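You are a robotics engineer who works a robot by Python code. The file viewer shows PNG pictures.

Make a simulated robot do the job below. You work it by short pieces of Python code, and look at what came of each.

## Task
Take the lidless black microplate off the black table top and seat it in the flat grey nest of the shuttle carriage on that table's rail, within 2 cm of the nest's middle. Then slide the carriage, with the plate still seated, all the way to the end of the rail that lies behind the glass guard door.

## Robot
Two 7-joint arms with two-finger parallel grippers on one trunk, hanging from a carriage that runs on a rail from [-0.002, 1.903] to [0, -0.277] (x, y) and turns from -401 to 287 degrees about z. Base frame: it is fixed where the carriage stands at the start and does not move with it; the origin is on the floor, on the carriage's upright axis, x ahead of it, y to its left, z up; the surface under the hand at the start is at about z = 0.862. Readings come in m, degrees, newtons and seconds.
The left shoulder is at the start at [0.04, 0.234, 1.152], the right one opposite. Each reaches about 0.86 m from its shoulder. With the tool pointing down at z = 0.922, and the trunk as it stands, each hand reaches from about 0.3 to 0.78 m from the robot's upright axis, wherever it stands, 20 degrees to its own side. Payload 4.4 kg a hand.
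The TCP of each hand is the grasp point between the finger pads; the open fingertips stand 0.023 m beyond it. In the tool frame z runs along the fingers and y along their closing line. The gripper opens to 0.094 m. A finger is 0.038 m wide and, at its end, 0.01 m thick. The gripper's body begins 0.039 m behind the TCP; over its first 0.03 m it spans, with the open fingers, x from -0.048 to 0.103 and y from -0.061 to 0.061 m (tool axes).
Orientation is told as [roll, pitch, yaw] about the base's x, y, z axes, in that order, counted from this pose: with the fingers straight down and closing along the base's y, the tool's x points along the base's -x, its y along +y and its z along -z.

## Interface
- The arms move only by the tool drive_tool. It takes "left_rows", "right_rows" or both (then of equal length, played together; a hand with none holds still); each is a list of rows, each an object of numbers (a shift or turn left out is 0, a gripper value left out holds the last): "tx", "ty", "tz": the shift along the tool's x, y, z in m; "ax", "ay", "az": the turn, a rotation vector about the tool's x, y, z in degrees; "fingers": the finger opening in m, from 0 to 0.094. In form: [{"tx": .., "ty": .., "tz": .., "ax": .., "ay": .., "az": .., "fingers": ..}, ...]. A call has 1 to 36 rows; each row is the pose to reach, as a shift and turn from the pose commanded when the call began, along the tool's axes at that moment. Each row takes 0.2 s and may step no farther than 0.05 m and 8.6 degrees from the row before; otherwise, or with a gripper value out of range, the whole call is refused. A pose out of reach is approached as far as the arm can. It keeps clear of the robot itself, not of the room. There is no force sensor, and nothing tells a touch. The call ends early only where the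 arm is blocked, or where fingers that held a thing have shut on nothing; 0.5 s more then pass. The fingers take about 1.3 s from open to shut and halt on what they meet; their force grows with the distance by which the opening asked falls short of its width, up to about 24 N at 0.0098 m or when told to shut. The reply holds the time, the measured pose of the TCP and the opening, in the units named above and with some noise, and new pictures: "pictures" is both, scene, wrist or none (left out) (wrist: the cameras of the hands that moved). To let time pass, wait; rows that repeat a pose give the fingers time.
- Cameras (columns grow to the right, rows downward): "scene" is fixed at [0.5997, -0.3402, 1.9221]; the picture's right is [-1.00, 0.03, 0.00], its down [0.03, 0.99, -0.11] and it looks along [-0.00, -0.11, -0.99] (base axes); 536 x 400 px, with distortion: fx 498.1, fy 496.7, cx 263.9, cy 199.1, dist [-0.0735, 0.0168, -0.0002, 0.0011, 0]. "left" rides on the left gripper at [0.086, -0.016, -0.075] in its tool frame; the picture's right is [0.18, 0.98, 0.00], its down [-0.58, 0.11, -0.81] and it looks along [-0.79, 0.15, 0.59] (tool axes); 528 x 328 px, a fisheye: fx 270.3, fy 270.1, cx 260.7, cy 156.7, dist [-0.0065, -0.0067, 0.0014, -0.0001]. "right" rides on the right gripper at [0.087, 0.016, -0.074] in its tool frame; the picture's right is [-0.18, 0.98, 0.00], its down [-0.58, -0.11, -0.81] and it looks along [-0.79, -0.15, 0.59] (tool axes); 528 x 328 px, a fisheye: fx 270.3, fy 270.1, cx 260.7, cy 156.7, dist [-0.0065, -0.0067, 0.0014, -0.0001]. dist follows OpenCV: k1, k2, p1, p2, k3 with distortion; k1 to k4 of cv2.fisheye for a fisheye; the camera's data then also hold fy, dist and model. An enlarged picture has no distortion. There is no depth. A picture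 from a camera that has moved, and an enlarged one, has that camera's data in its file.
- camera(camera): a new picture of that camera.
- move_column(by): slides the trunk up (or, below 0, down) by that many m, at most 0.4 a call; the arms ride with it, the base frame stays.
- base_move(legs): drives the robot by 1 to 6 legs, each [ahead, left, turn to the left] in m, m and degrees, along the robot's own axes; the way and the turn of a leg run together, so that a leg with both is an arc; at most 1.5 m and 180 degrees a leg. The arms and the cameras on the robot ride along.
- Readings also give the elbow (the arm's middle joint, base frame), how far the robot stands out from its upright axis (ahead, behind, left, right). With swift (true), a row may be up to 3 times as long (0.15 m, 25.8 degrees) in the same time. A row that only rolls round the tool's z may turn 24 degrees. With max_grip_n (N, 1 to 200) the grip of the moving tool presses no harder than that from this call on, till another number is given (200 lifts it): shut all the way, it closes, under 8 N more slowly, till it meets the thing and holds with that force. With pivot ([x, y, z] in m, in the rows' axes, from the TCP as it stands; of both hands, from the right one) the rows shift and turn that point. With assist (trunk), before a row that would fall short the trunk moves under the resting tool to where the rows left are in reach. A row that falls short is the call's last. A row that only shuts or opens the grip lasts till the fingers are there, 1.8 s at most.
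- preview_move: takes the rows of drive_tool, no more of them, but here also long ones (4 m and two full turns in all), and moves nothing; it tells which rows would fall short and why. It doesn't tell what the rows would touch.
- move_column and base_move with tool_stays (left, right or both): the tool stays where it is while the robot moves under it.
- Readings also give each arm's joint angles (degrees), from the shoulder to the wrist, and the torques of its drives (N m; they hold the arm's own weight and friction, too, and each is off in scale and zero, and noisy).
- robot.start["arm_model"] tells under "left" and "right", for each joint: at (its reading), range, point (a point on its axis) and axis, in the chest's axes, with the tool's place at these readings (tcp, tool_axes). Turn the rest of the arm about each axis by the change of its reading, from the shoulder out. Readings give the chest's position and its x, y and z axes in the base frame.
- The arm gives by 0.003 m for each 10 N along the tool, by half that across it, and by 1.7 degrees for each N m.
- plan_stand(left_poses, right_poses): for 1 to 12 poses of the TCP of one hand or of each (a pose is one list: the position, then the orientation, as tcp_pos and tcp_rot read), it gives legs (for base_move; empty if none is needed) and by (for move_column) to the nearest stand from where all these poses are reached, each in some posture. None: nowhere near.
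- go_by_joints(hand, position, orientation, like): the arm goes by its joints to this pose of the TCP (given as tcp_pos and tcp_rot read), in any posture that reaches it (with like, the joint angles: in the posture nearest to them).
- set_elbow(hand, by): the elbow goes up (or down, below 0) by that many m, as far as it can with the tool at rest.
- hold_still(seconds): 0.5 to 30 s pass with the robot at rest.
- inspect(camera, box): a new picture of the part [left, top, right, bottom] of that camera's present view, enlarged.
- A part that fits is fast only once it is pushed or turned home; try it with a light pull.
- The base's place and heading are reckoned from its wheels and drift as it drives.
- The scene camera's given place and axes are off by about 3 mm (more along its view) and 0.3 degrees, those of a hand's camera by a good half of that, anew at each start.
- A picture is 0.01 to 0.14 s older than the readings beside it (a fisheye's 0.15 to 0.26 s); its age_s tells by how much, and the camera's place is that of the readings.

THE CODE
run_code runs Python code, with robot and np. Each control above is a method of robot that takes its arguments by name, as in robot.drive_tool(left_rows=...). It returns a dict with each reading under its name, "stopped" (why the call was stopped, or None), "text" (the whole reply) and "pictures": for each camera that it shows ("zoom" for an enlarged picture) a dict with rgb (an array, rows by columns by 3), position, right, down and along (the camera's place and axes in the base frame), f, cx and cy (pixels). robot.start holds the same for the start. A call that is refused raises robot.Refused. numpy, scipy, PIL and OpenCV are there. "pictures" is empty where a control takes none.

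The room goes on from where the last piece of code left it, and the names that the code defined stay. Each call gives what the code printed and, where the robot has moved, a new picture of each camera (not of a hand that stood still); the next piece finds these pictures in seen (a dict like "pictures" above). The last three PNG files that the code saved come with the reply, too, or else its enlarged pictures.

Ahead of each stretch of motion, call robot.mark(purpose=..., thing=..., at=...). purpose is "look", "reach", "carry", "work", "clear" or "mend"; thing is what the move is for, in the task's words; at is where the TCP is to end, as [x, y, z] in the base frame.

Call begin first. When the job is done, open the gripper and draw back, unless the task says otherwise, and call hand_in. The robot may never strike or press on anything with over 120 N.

Request:
begin()

```text
The code runs in /workdir/runs/start0.
time_s: 0.0
left_tcp_pos: [0.4485, -0.0055, 1.1898]
left_tcp_rot: [0.0, 0.0, 0.0]
left_width: 0.0939
left_joint angles: [96.8, 12.3, -65.1, 96.5, 100.5, -115.2, 88.0]
left_joint torques: [20.99, 1.88, 10.49, -2.23, -0.08, 0.03, 0.21]
left_elbow: [0.4105, 0.2871, 1.2065]
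right_tcp_pos: [0.3873, -0.4184, 1.1335]
right_tcp_rot: [-0.1, -0.1, 0.1]
right_width: 0.0938
right_joint angles: [79.5, 76.7, -52.6, 117.5, 101.0, -115.2, 42.4]
right_joint torques: [11.45, 3.08, 7.29, -1.9, -0.07, 0.11, -0.04]
right_elbow: [0.1538, -0.5916, 1.1501]
trunk travel left (down, up): [-0.289, 0.481]
robot x, y, heading: [-0.0031, 0.0014, 0.1]
stands out: [0.502, 0.094, 0.357, 0.669]
chest position: [0.0001, -0.0002, 1.1513]
chest axes: [[1.0, 0.0, 0.0], [0.0, 1.0, 0.0], [0.0, 0.0, 1.0]]
at 0 s; pictures: scene, right, left
```

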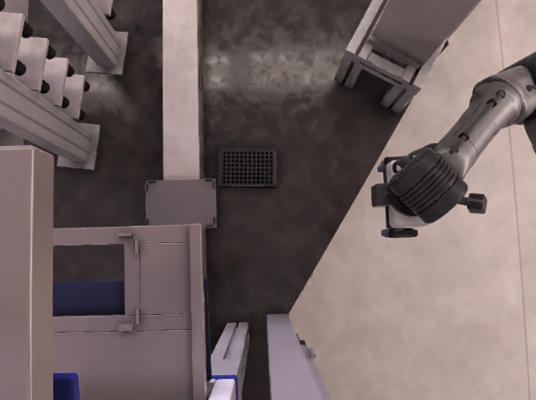

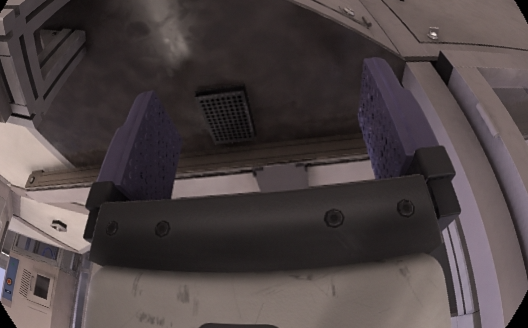

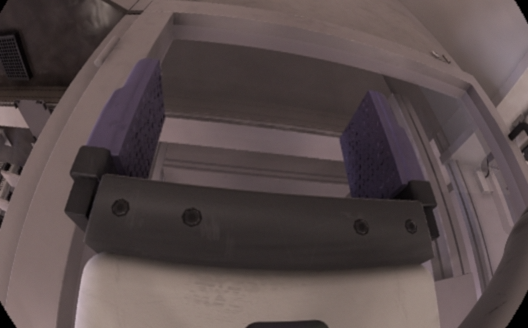

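```python
print(robot.start.keys())
print(robot.start['text'])
print(robot.start['arm_model'])
for k,v in robot.start['pictures'].items():
    print(k,{a:b for a,b in v.items() if a!='rgb'})
from PIL import Image
r=robot.inspect(camera='scene',box=[120,120,320,270])
print({a:b for a,b in r['pictures']['zoom'].items() if a!='rgb'}, r['pictures']['zoom']['rgb'].shape)
z1=r['pictures']['zoom']
Image.fromarray(z1['rgb']).save('a.png')
r=robot.inspect(camera='scene',box=[0,130,360,400])
z2=r['pictures']['zoom']
Image.fromarray(z2['rgb']).save('b.png')
Image.fromarray(robot.start['pictures']['scene']['rgb']).resize((1340,1000),Image.LANCZOS).save('c.png')
```

```text
dict_keys(['stopped', 'text', 'time_s', 'left_tcp_pos', 'left_tcp_rot', 'left_width', 'left_joint angles', 'left_joint torques', 'left_elbow', 'right_tcp_pos', 'right_tcp_rot', 'right_width', 'right_joint angles', 'right_joint torques', 'right_elbow', 'trunk travel left (down, up)', 'robot x, y, heading', 'stands out', 'chest position', 'chest axes', 'pictures', 'arm_model'])
time_s: 0.0
left_tcp_pos: [0.4485, -0.0055, 1.1898]
left_tcp_rot: [0.0, 0.0, 0.0]
left_width: 0.0939
left_joint angles: [96.8, 12.3, -65.1, 96.5, 100.5, -115.2, 88.0]
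left_joint torques: [20.99, 1.88, 10.49, -2.23, -0.08, 0.03, 0.21]
left_elbow: [0.4105, 0.2871, 1.2065]
right_tcp_pos: [0.3873, -0.4184, 1.1335]
right_tcp_rot: [-0.1, -0.1, 0.1]
right_width: 0.0938
right_joint angles: [79.5, 76.7, -52.6, 117.5, 101.0, -115.2, 42.4]
right_joint torques: [11.45, 3.08, 7.29, -1.9, -0.07, 0.11, -0.04]
right_elbow: [0.1538, -0.5916, 1.1501]
trunk travel left (down, up): [-0.289, 0.481]
robot x, y, heading: [-0.0031, 0.0014, 0.1]
stands out: [0.502, 0.094, 0.357, 0.669]
chest position: [0.0001, -0.0002, 1.1513]
chest axes: [[1.0, 0.0, 0.0], [0.0, 1.0, 0.0], [0.0, 0.0, 1.0]]
{'left': {'at': [96.76, 12.3, -65.1, 96.5, 100.48, -115.17, 88.02], 'range': [[-66.0, 170.0], [-23.0, 147.0], [-147.0, 147.0], [2.0, 144.0], [-164.0, 164.0], [-115.0, 115.0], [-172.0, 172.0]], 'point': [[0.04, 0.1614, 0.0], [0.04, 0.2343, 0.0], [0.149, 0.2583, 0.0129], [0.4078, 0.2864, 0.0569], [0.4417, 0.1957, 0.1063], [0.4487, -0.0045, 0.2004], [0.4487, -0.0045, 0.1454]], 'axis': [[0.0, -1.0, 0.0], [-0.1177, 0.0, 0.9931], [-0.9702, -0.2131, -0.115], [0.1959, -0.4114, -0.8902], [-0.0316, 0.9046, -0.4251], [-0.9994, -0.0347, 0.0004], [0.0004, -0.0002, 1.0]], 'slides': [False, False, False, False, False, False, False], 'tcp': [0.4487, -0.0045, 0.0384], 'tool_axes': [[-1.0, -0.0002, 0.0004], [-0.0002, 1.0, 0.0002], [-0.0004, 0.0002, -1.0]]}, 'right': {'at': [79.53, 76.66, -52.59, 117.48, 100.99, -115.17, 42.41], 'range': [[-66.0, 170.0], [-23.0, 147.0], [-147.0, 147.0], [2.0, 144.0], [-164.0, 164.0], [-115.0, 115.0], [-172.0, 172.0]], 'point': [[0.04, -0.1614, 0.0], [0.04, -0.2344, 0.0], [0.0655, -0.3437, -0.0047], [0.1522, -0.593, -0.0014], [0.2406, -0.5537, 0.0483], [0.3883, -0.4183, 0.1423], [0.3883, -0.4184, 0.0873]], 'axis': [[0.0, -1.0, 0.0], [-0.1818, 0.0, -0.9833], [0.2269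, -0.973, -0.0419], [-0.4369, -0.1402, 0.8885], [0.6675, 0.6115, 0.4247], [0.6751, -0.7377, 0.0011], [0.0004, -0.0012, -1.0]], 'slides': [False, False, False, False, False, False, False], 'tcp': [0.3884, -0.4185, -0.0197], 'tool_axes': [[-1.0, -0.001, -0.0004], [-0.001, 1.0, -0.0012], [0.0004, -0.0012, -1.0]]}}
scene {'position': array([ 0.5997, -0.3402,  1.9221]), 'right': array([-0.9995,  0.031 ,  0.    ]), 'down': array([ 0.0308,  0.9937, -0.1077]), 'along': array([-0.0033, -0.1077, -0.9942]), 'f': 498.1, 'cx': 263.9, 'cy': 199.1, 'fy': 496.7, 'dist': array([-0.0735,  0.0168, -0.0002,  0.0011,  0.    ]), 'model': 'radial', 'age_s': 0.062}
right {'position': array([ 0.3022, -0.4029,  1.2062]), 'right': array([ 0.183 ,  0.9831, -0.0021]), 'down': array([ 0.5815, -0.1065,  0.8065]), 'along': array([ 0.7927, -0.1489, -0.5912]), 'f': 270.3, 'cx': 260.7, 'cy': 156.7, 'fy': 270.1, 'dist': array([-0.0065, -0.0067,  0.0014, -0.0001]), 'model': 'fisheye', 'age_s': 0.182}
left {'position': array([ 0.362 , -0.0212,  1.2661]), 'right': array([-1.852e-01,  9.827e-01,  1.000e-04]), 'down': array([0.5813, 0.1095, 0.8063]), 'along': array([ 0.7923,  0.1493, -0.5915]), 'f': 270.3, 'cx': 260.7, 'cy': 156.7, 'fy': 270.1, 'dist': array([-0.0065, -0.0067,  0.0014, -0.0001]), 'model': 'fisheye', 'age_s': 0.189}
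{'position': array([ 0.5997, -0.3402,  1.9221]), 'right': array([-0.9995,  0.031 ,  0.    ]), 'down': array([ 0.0308,  0.9937, -0.1077]), 'along': array([-0.0033, -0.1077, -0.9942]), 'f': 1298.9, 'cx': 383.9, 'cy': 208.4, 'age_s': 0.062} (396, 536, 3)
at 0 s; pictures: a.png, b.png, c.png
```

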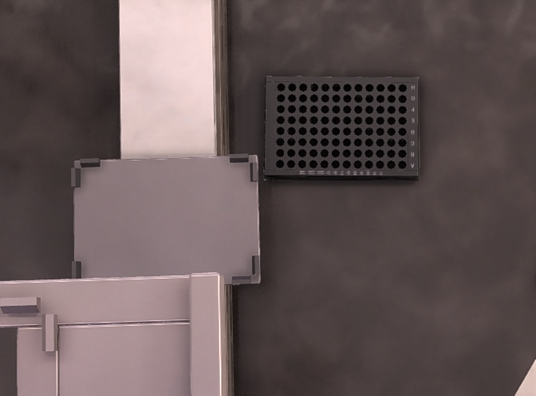

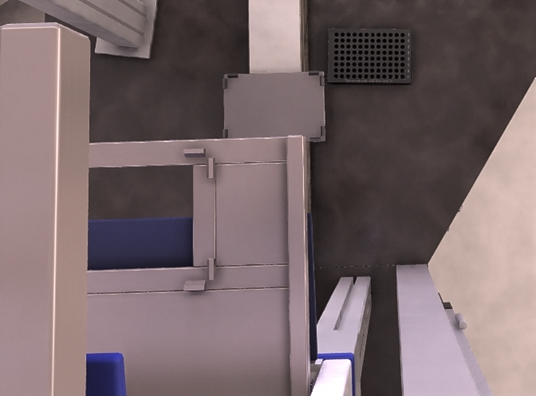

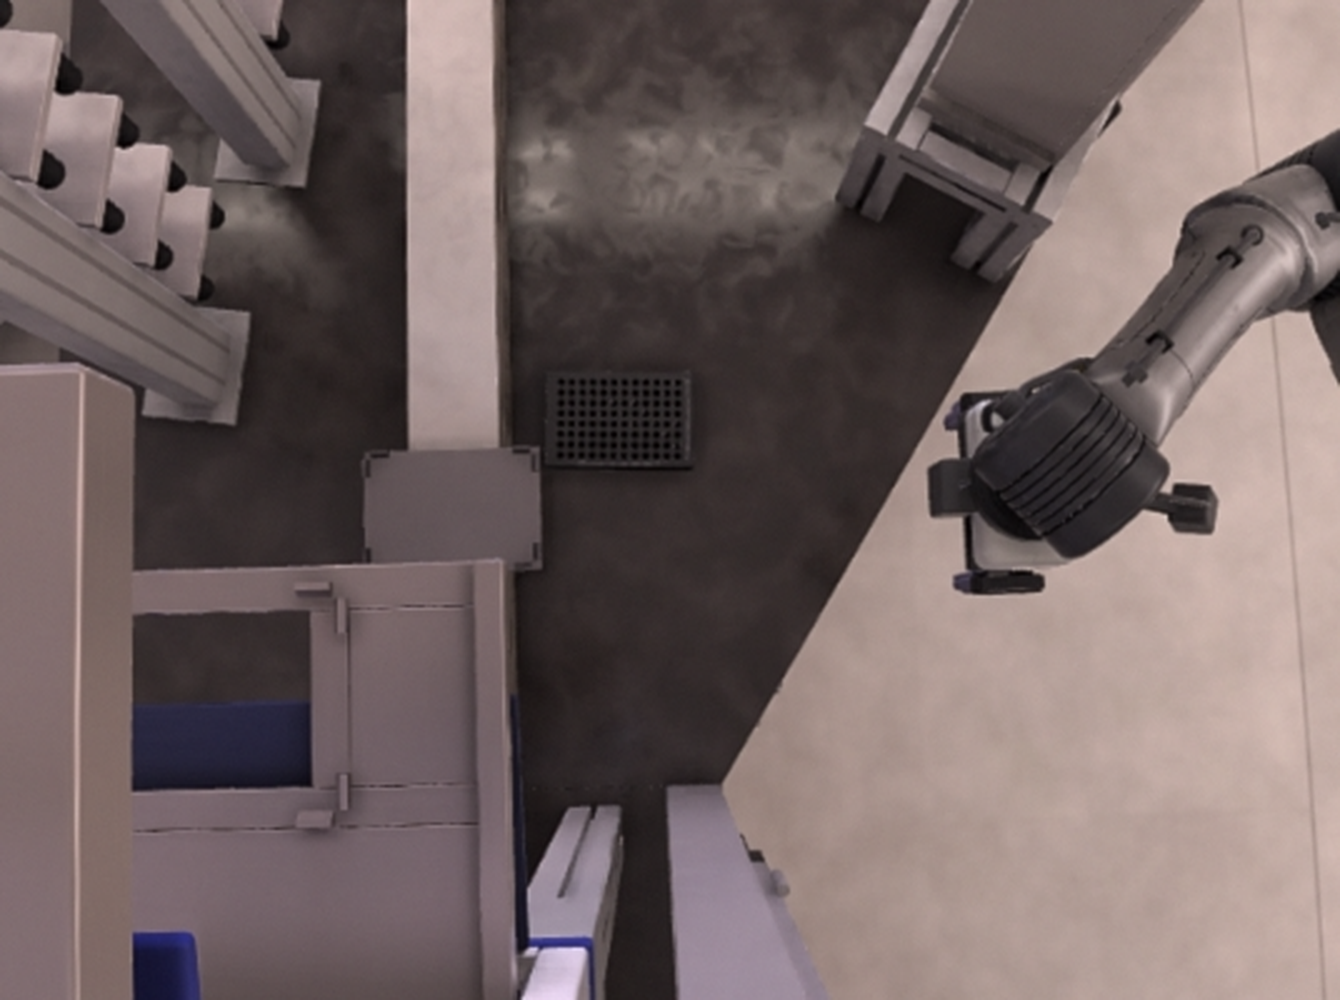

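```python
import cv2
def gam(a,g=0.7): return (255*(a/255.)**g).astype(np.uint8)
def sv(p,name,s=2,g=0.75):
    a=gam(p['rgb'],g); Image.fromarray(a).resize((int(a.shape[1]*s),int(a.shape[0]*s)),Image.LANCZOS).save(name)
R0=robot.camera(camera='right')['pictures']['right']
L0=robot.camera(camera='left')['pictures']['left']
sv(R0,'a.png',2.7);sv(L0,'b.png',2.7)
z3=robot.inspect(camera='right',box=[170,70,380,200])['pictures']['zoom']
sv(z3,'c.png',2.5)
```

```text
at 0 s; pictures: a.png, b.png, c.png
```

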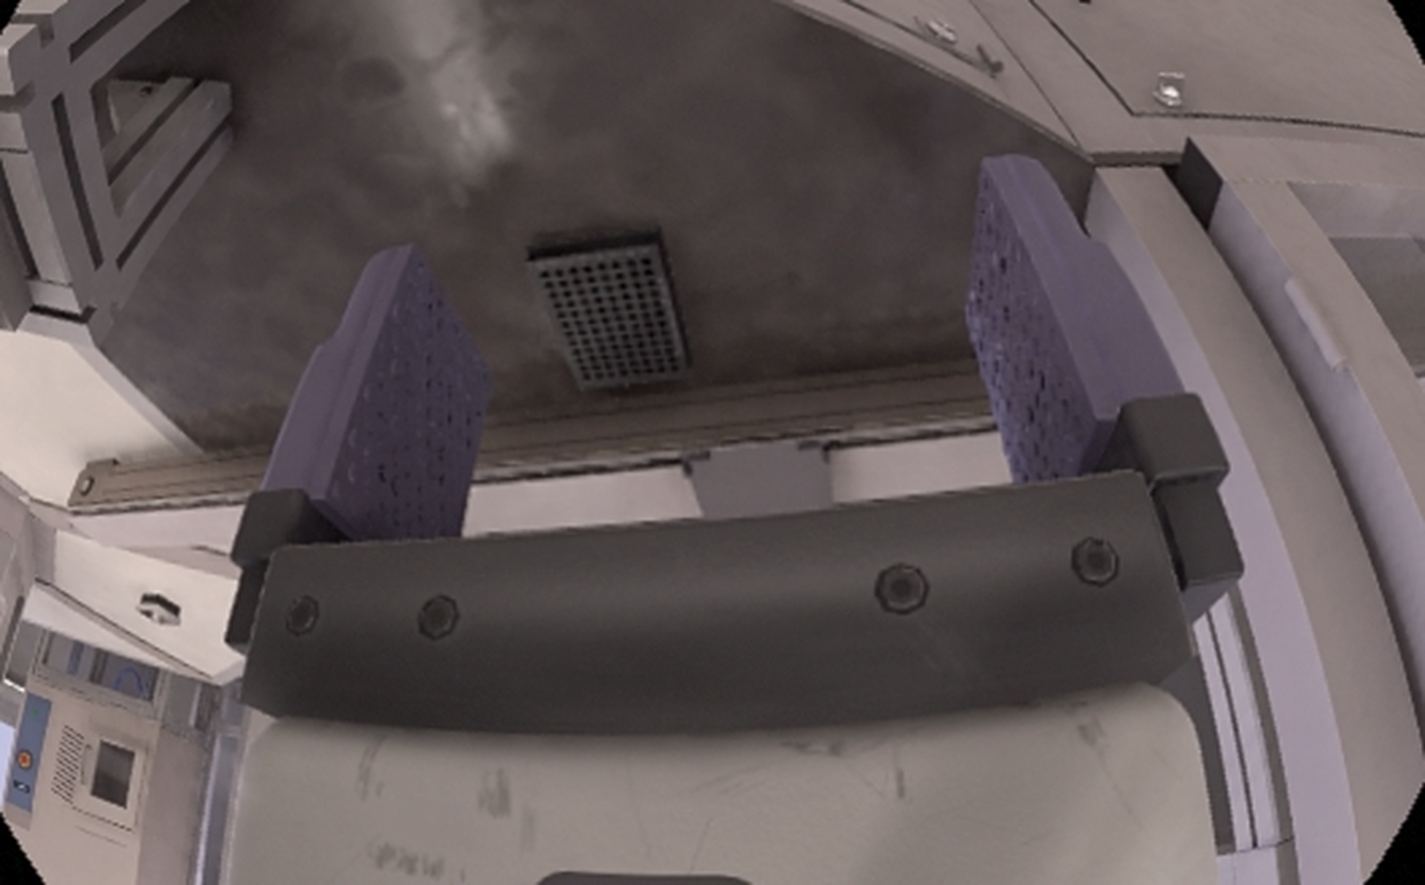

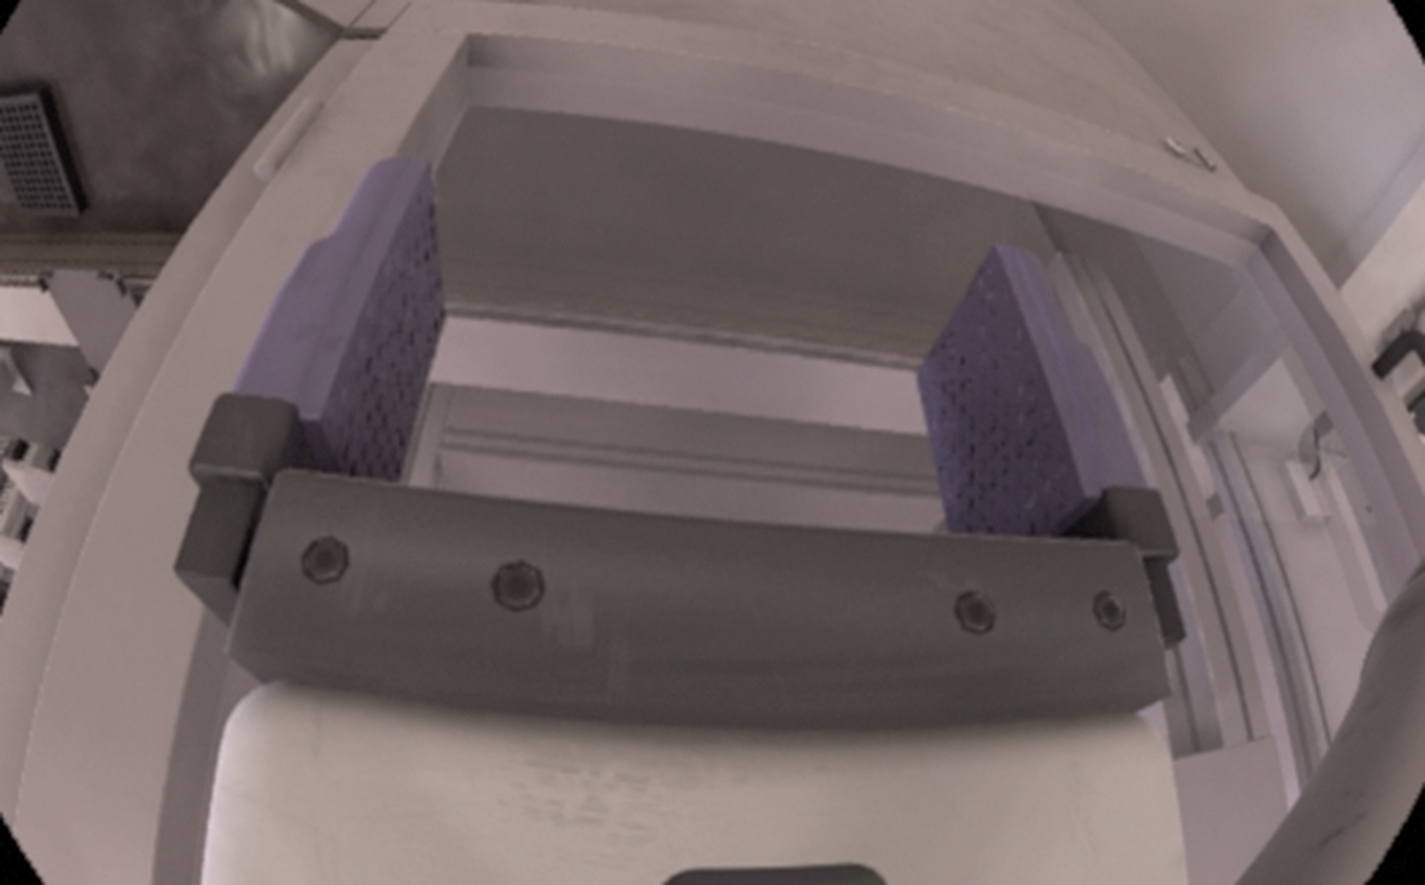

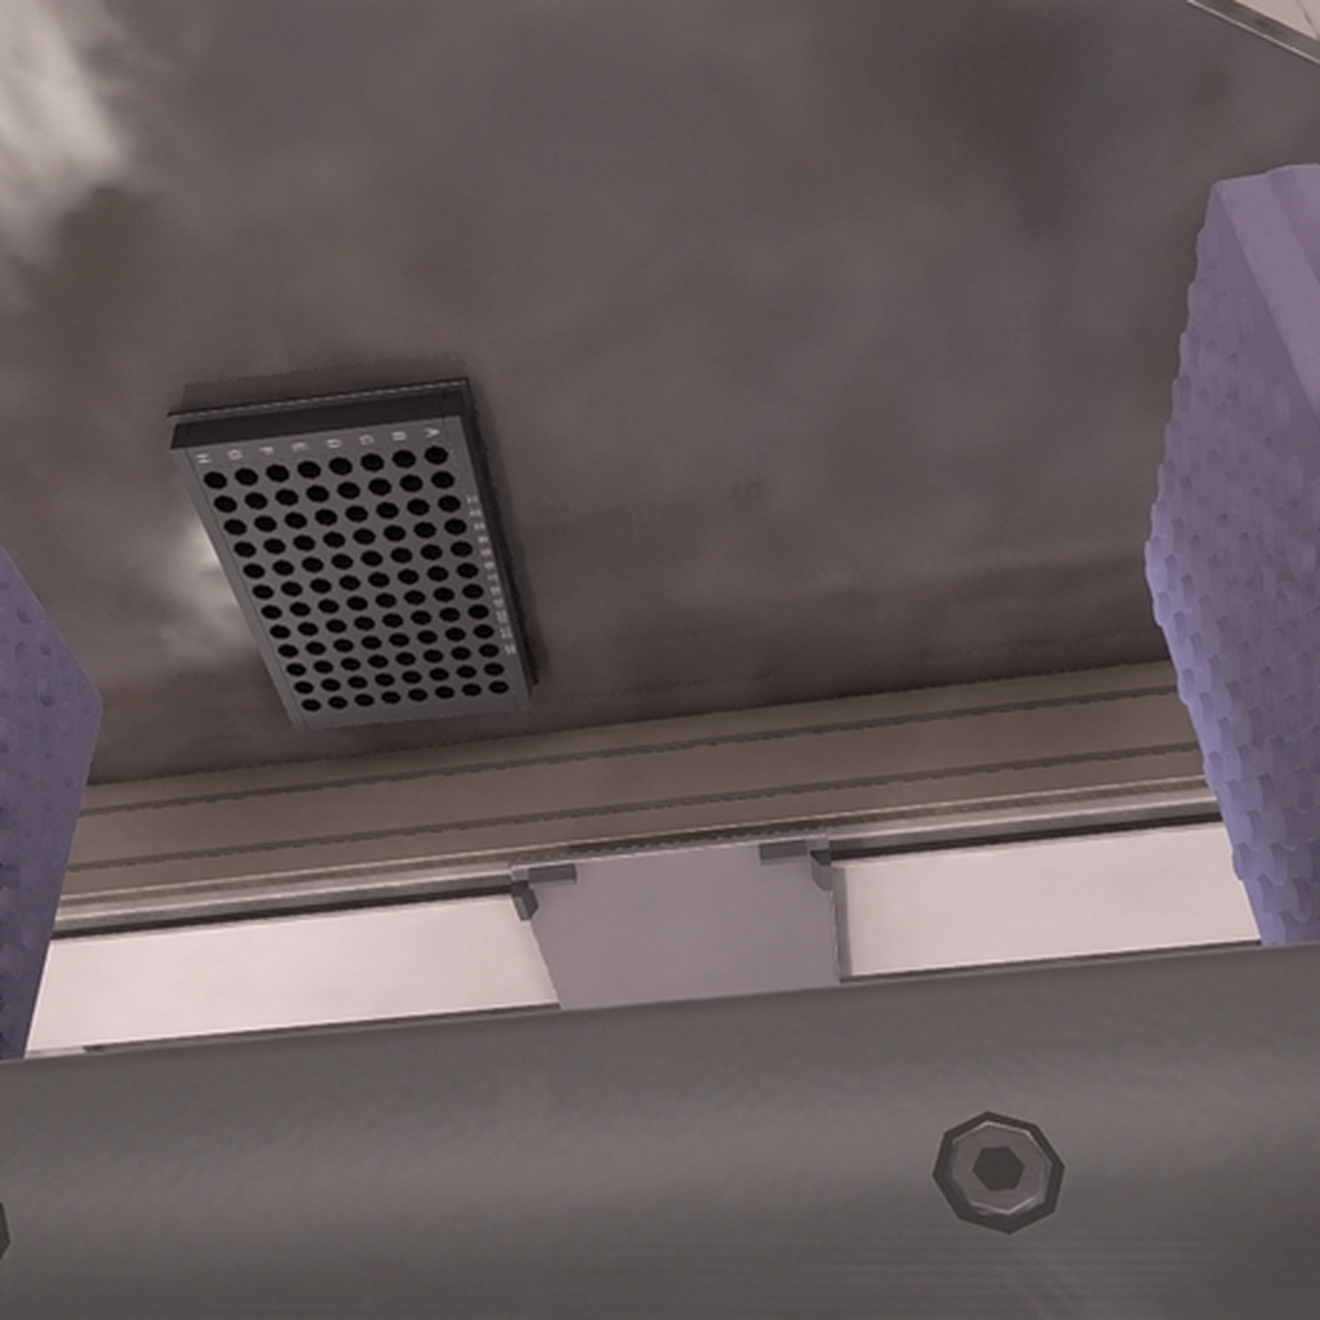

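```python
def svr(p,name,s=2,g=0.75):
    a=gam(p['rgb'],g)[::-1,::-1]; Image.fromarray(a).resize((int(a.shape[1]*s),int(a.shape[0]*s)),Image.LANCZOS).save(name)
def zoom(cam,box): return robot.inspect(camera=cam,box=box)['pictures']['zoom']
z4=zoom('right',[0,0,170,328]); z5=zoom('left',[330,20,528,300]); z6=zoom('right',[350,0,528,328])
for z,n in ((z4,'a.png'),(z5,'b.png'),(z6,'c.png')):
    print(z['rgb'].shape,{a:b for a,b in z.items() if a!='rgb'}); svr(z,n,2.2)
```

```text
(528, 528, 3) {'position': array([ 0.3022, -0.4029,  1.2062]), 'right': array([ 0.183 ,  0.9831, -0.0021]), 'down': array([ 0.5815, -0.1065,  0.8065]), 'along': array([ 0.7927, -0.1489, -0.5912]), 'f': 123.1, 'cx': 263.8, 'cy': 263.8, 'age_s': 0.182}
(528, 528, 3) {'position': array([ 0.362 , -0.0212,  1.2661]), 'right': array([-1.852e-01,  9.827e-01,  1.000e-04]), 'down': array([0.5813, 0.1095, 0.8063]), 'along': array([ 0.7923,  0.1493, -0.5915]), 'f': 123.1, 'cx': 263.8, 'cy': 263.8, 'age_s': 0.189}
(528, 528, 3) {'position': array([ 0.3022, -0.4029,  1.2062]), 'right': array([ 0.183 ,  0.9831, -0.0021]), 'down': array([ 0.5815, -0.1065,  0.8065]), 'along': array([ 0.7927, -0.1489, -0.5912]), 'f': 123.1, 'cx': 263.8, 'cy': 263.8, 'age_s': 0.182}
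at 0 s; pictures: a.png, b.png, c.png
```

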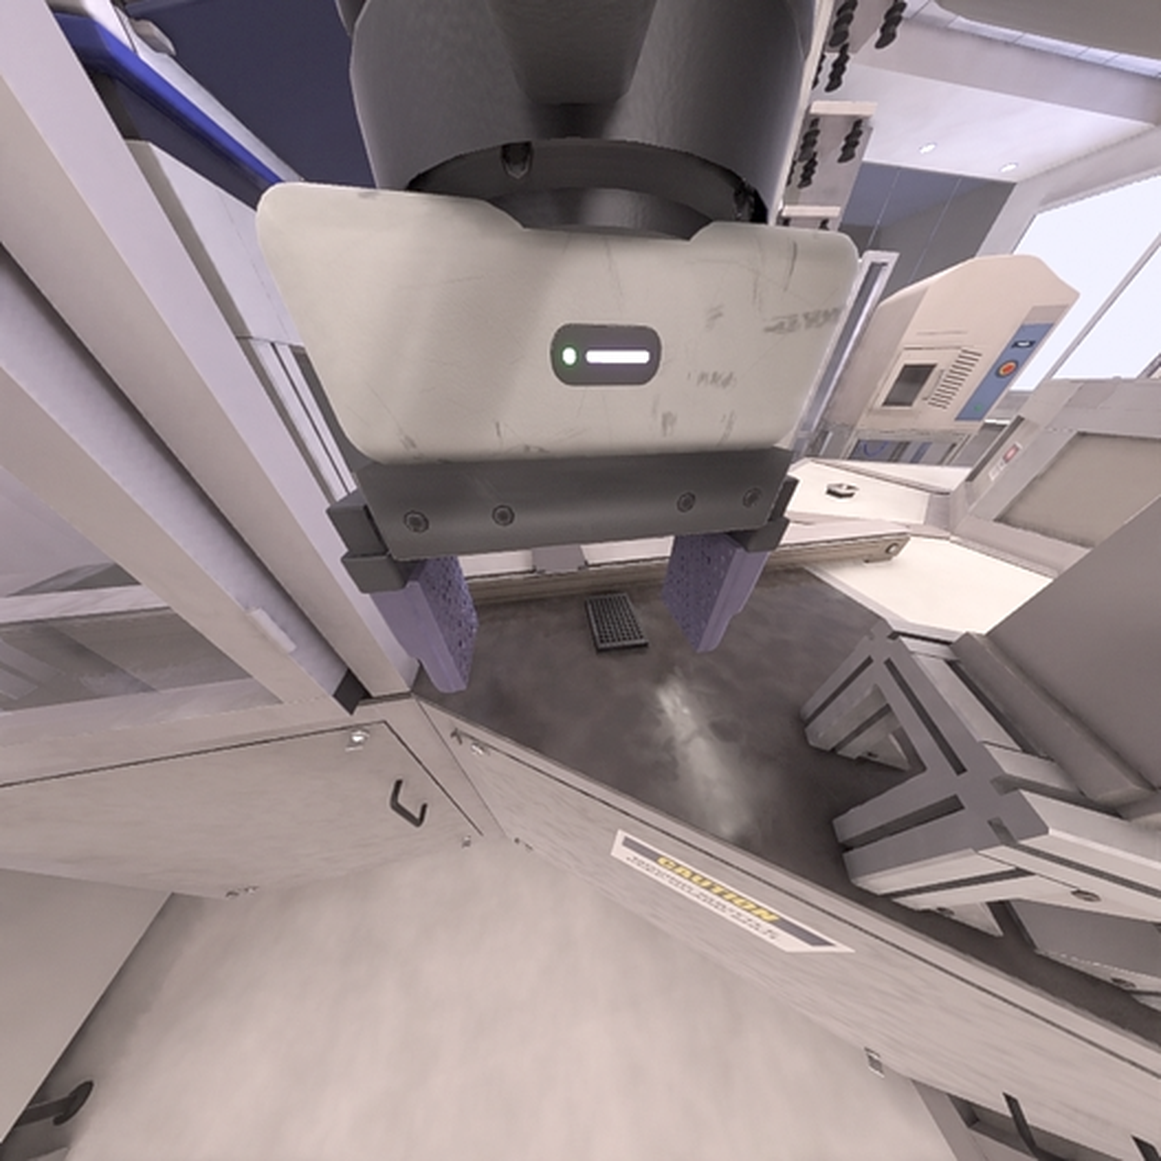

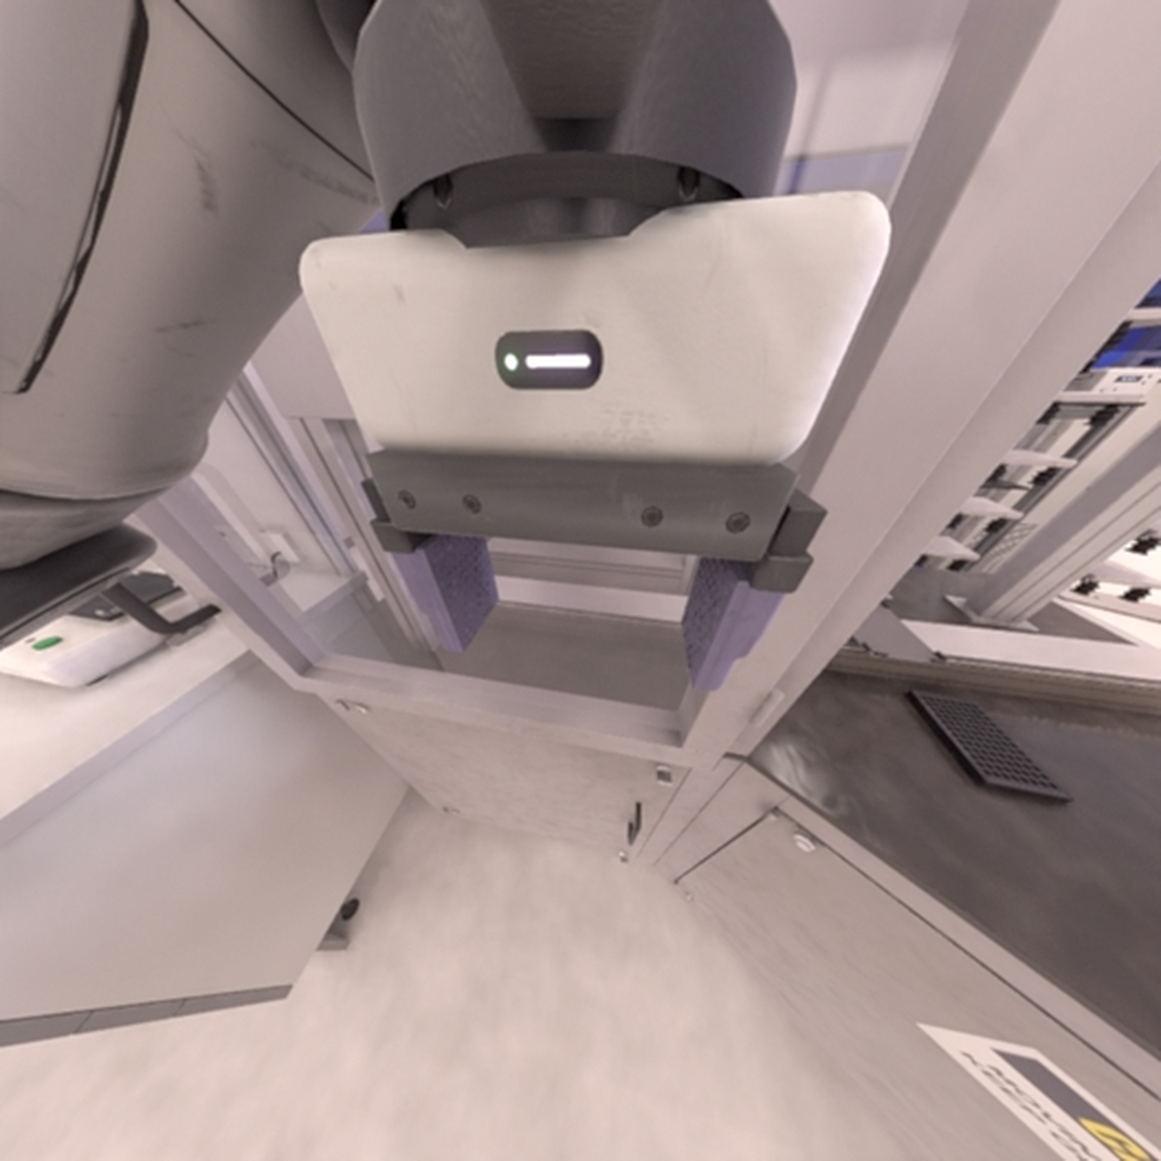

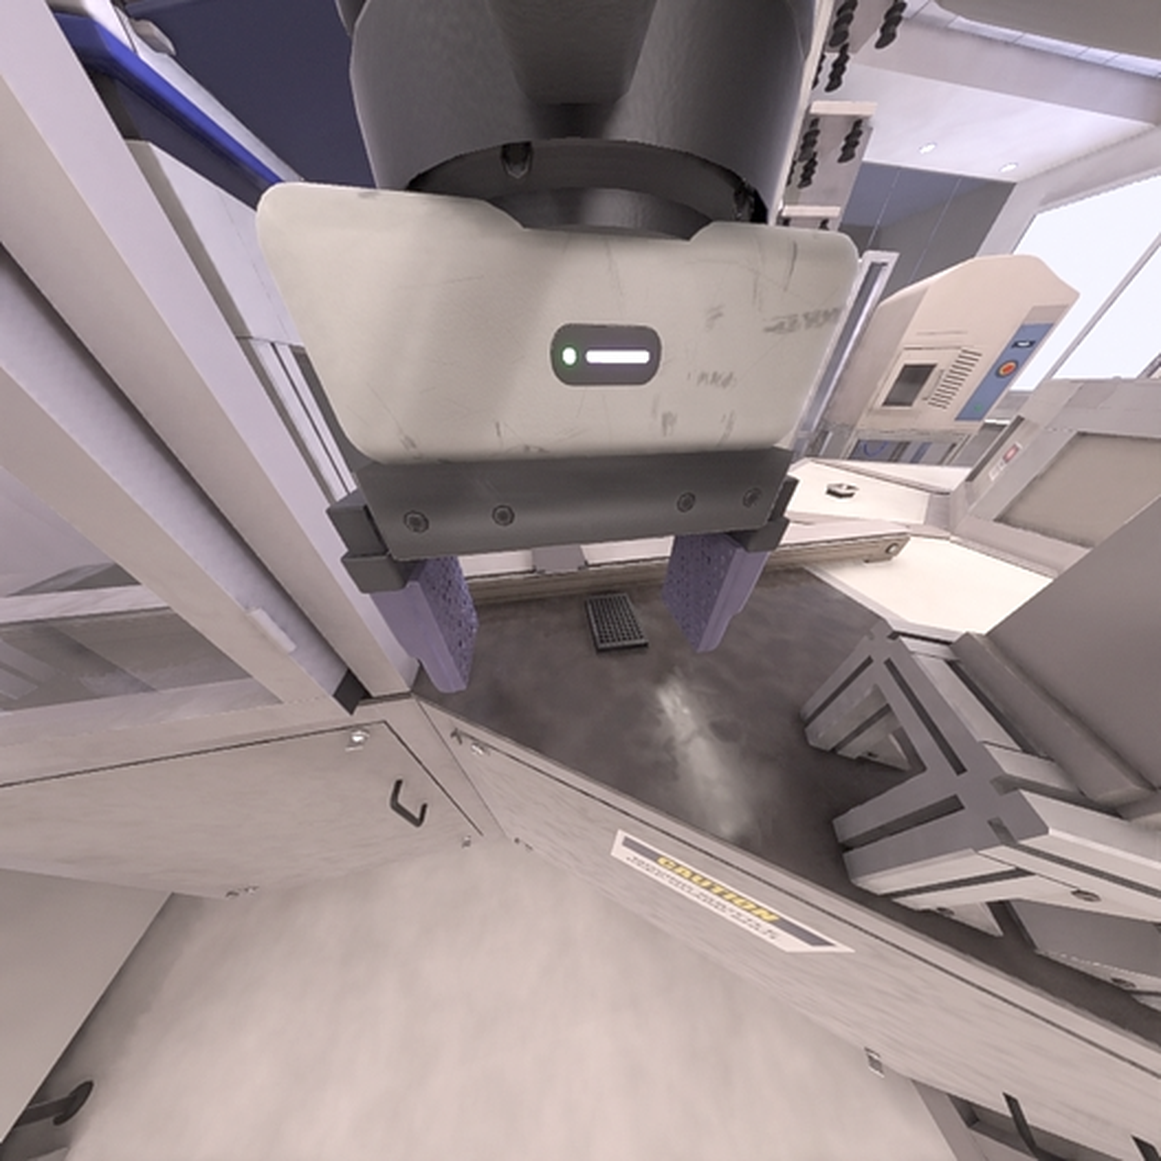

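```python
def ray(p,u,v):
    f=p['f']; fy=p.get('fy',f)
    K=np.array([[f,0,p['cx']],[0,fy,p['cy']],[0,0,1.]])
    pt=np.array([[[u,v]]],float)
    if 'dist' in p:
        if p['model']=='fisheye': x,y=cv2.fisheye.undistortPoints(pt,K,np.array(p['dist'],float))[0,0]
        else: x,y=cv2.undistortPoints(pt,K,np.array(p['dist'],float))[0,0]
    else: x,y=(u-p['cx'])/f,(v-p['cy'])/fy
    d=x*np.array(p['right'])+y*np.array(p['down'])+np.array(p['along'])
    return np.array(p['position']),d/np.linalg.norm(d)
def hit(p,u,v,val,ax=2):
    o,d=ray(p,u,v); return o+d*(val-o[ax])/d[ax]
def proj(p,P):
    P=np.atleast_2d(np.array(P,float))-p['position']
    C=np.stack([P@p['right'],P@p['down'],P@p['along']],1)
    f=p['f']; fy=p.get('fy',f)
    if 'dist' in p and p['model']=='fisheye':
        r=np.hypot(C[:,0],C[:,1]); th=np.arctan2(r,C[:,2]); k=p['dist']
        td=th*(1+k[0]*th**2+k[1]*th**4+k[2]*th**6+k[3]*th**8)
        return np.stack([p['cx']+f*td*C[:,0]/r,p['cy']+fy*td*C[:,1]/r],1)
    K=np.array([[f,0,p['cx']],[0,fy,p['cy']],[0,0,1.]])
    return cv2.projectPoints(C,np.zeros(3),np.zeros(3),K,np.array(p.get('dist',np.zeros(5)),float))[0][:,0]
def tri(*obs):
    A=np.zeros((3,3));b=np.zeros(3);rs=[]
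    for p,u,v in obs:
        o,d=ray(p,u,v);M=np.eye(3)-np.outer(d,d);A+=M;b+=M@o;rs.append((o,M))
    X=np.linalg.solve(A,b)
    return X.round(4),[round(float(np.linalg.norm(M@(X-o))),4) for o,M in rs]
np.set_printoptions(precision=4,suppress=True)
S0=robot.start['pictures']['scene']
za=zoom('left',[330,60,470,200]); zb=zoom('left',[140,80,360,210]); zc=zoom('left',[0,20,90,160])
for z,n in ((za,'a.png'),(zb,'b.png'),(zc,'c.png')):
    print(z['rgb'].shape,z['f'],z['cx'],z['cy']); svr(z,n,2)
```

```text
(528, 528, 3) 667.5 -175.9 357.3
(528, 528, 3) 591.7 292.8 293.4
(528, 528, 3) 511.0 903.4 496.2
at 0 s; pictures: a.png, b.png, c.png
```

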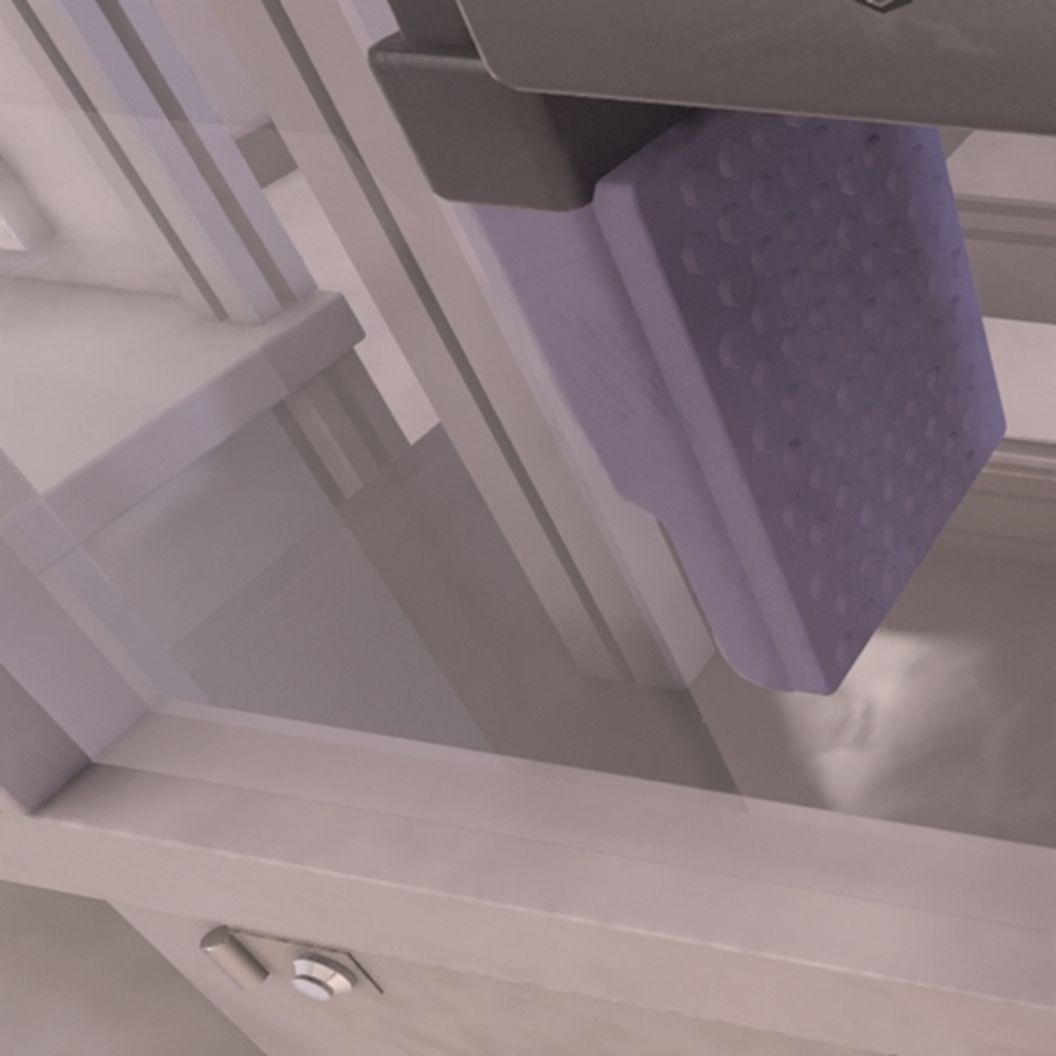

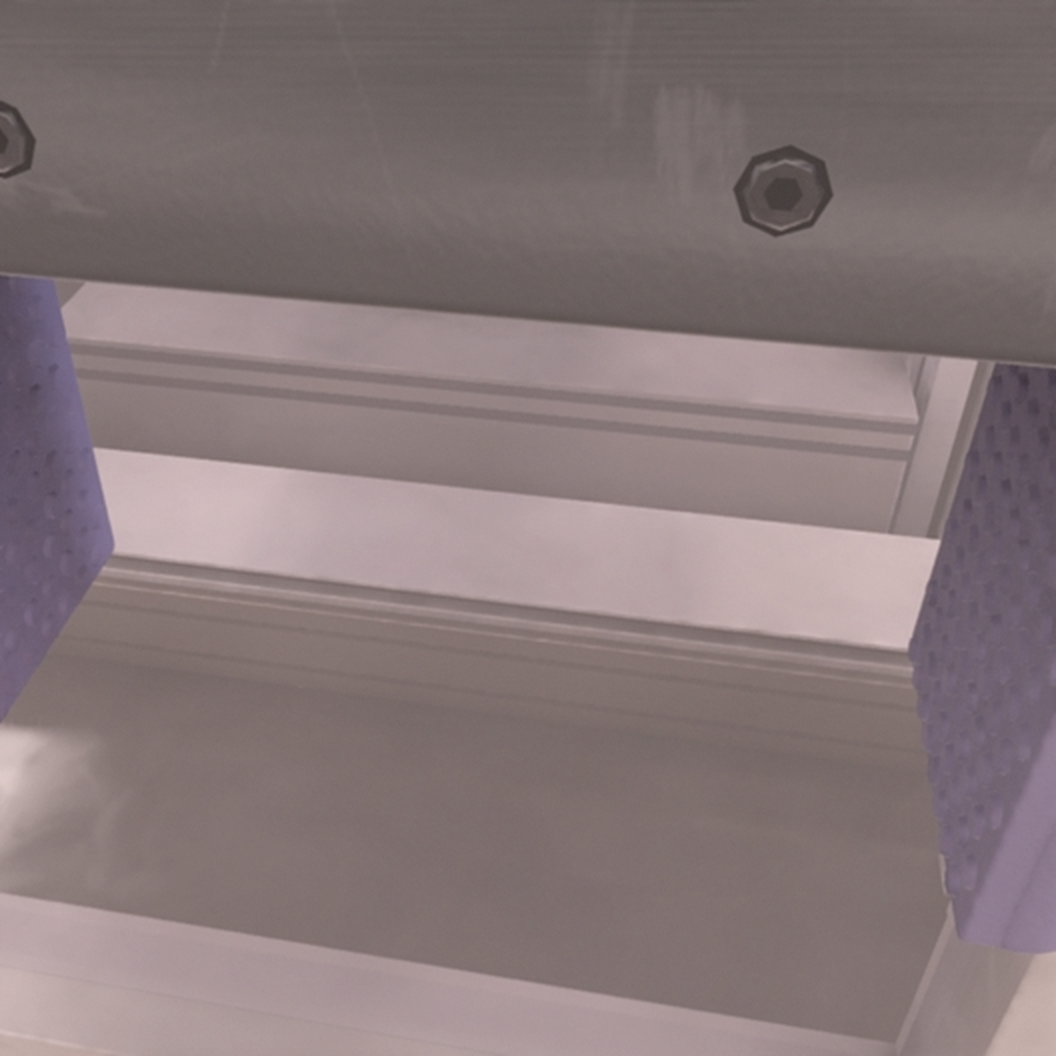

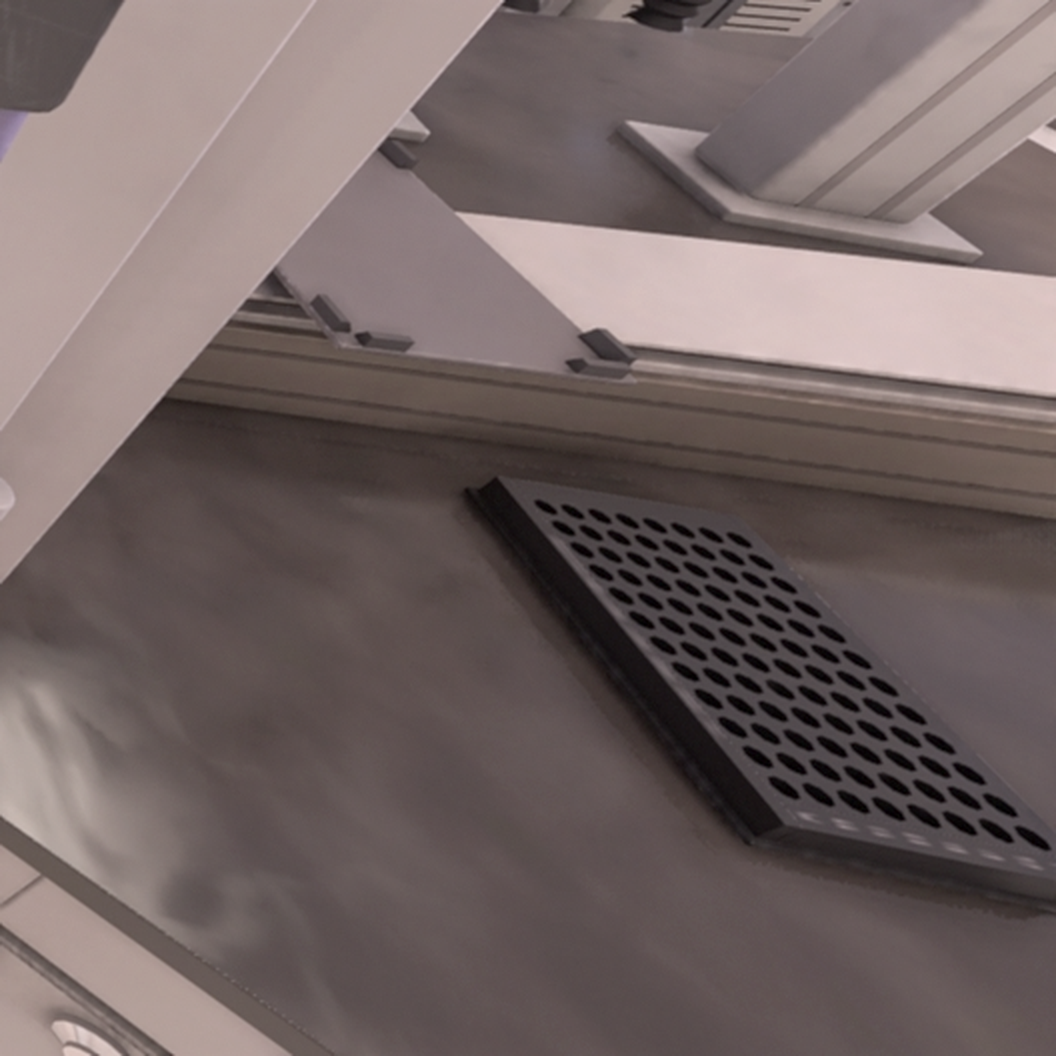

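```python
sp=zoom('scene',[205,135,295,202]); sn=zoom('scene',[135,168,228,238]); sd=zoom('scene',[190,290,340,400])
for z,n in ((sp,'a.png'),(sn,'b.png'),(sd,'c.png')):
    print(z['rgb'].shape,z['f'],z['cx'],z['cy']); sv(z,n,2)
```

```text
(396, 536, 3) 2926.7 350.1 378.6
(396, 536, 3) 2789.8 731.9 175.6
(396, 536, 3) 1744.6 264.5 -320.3
at 0 s; pictures: a.png, b.png, c.png
```

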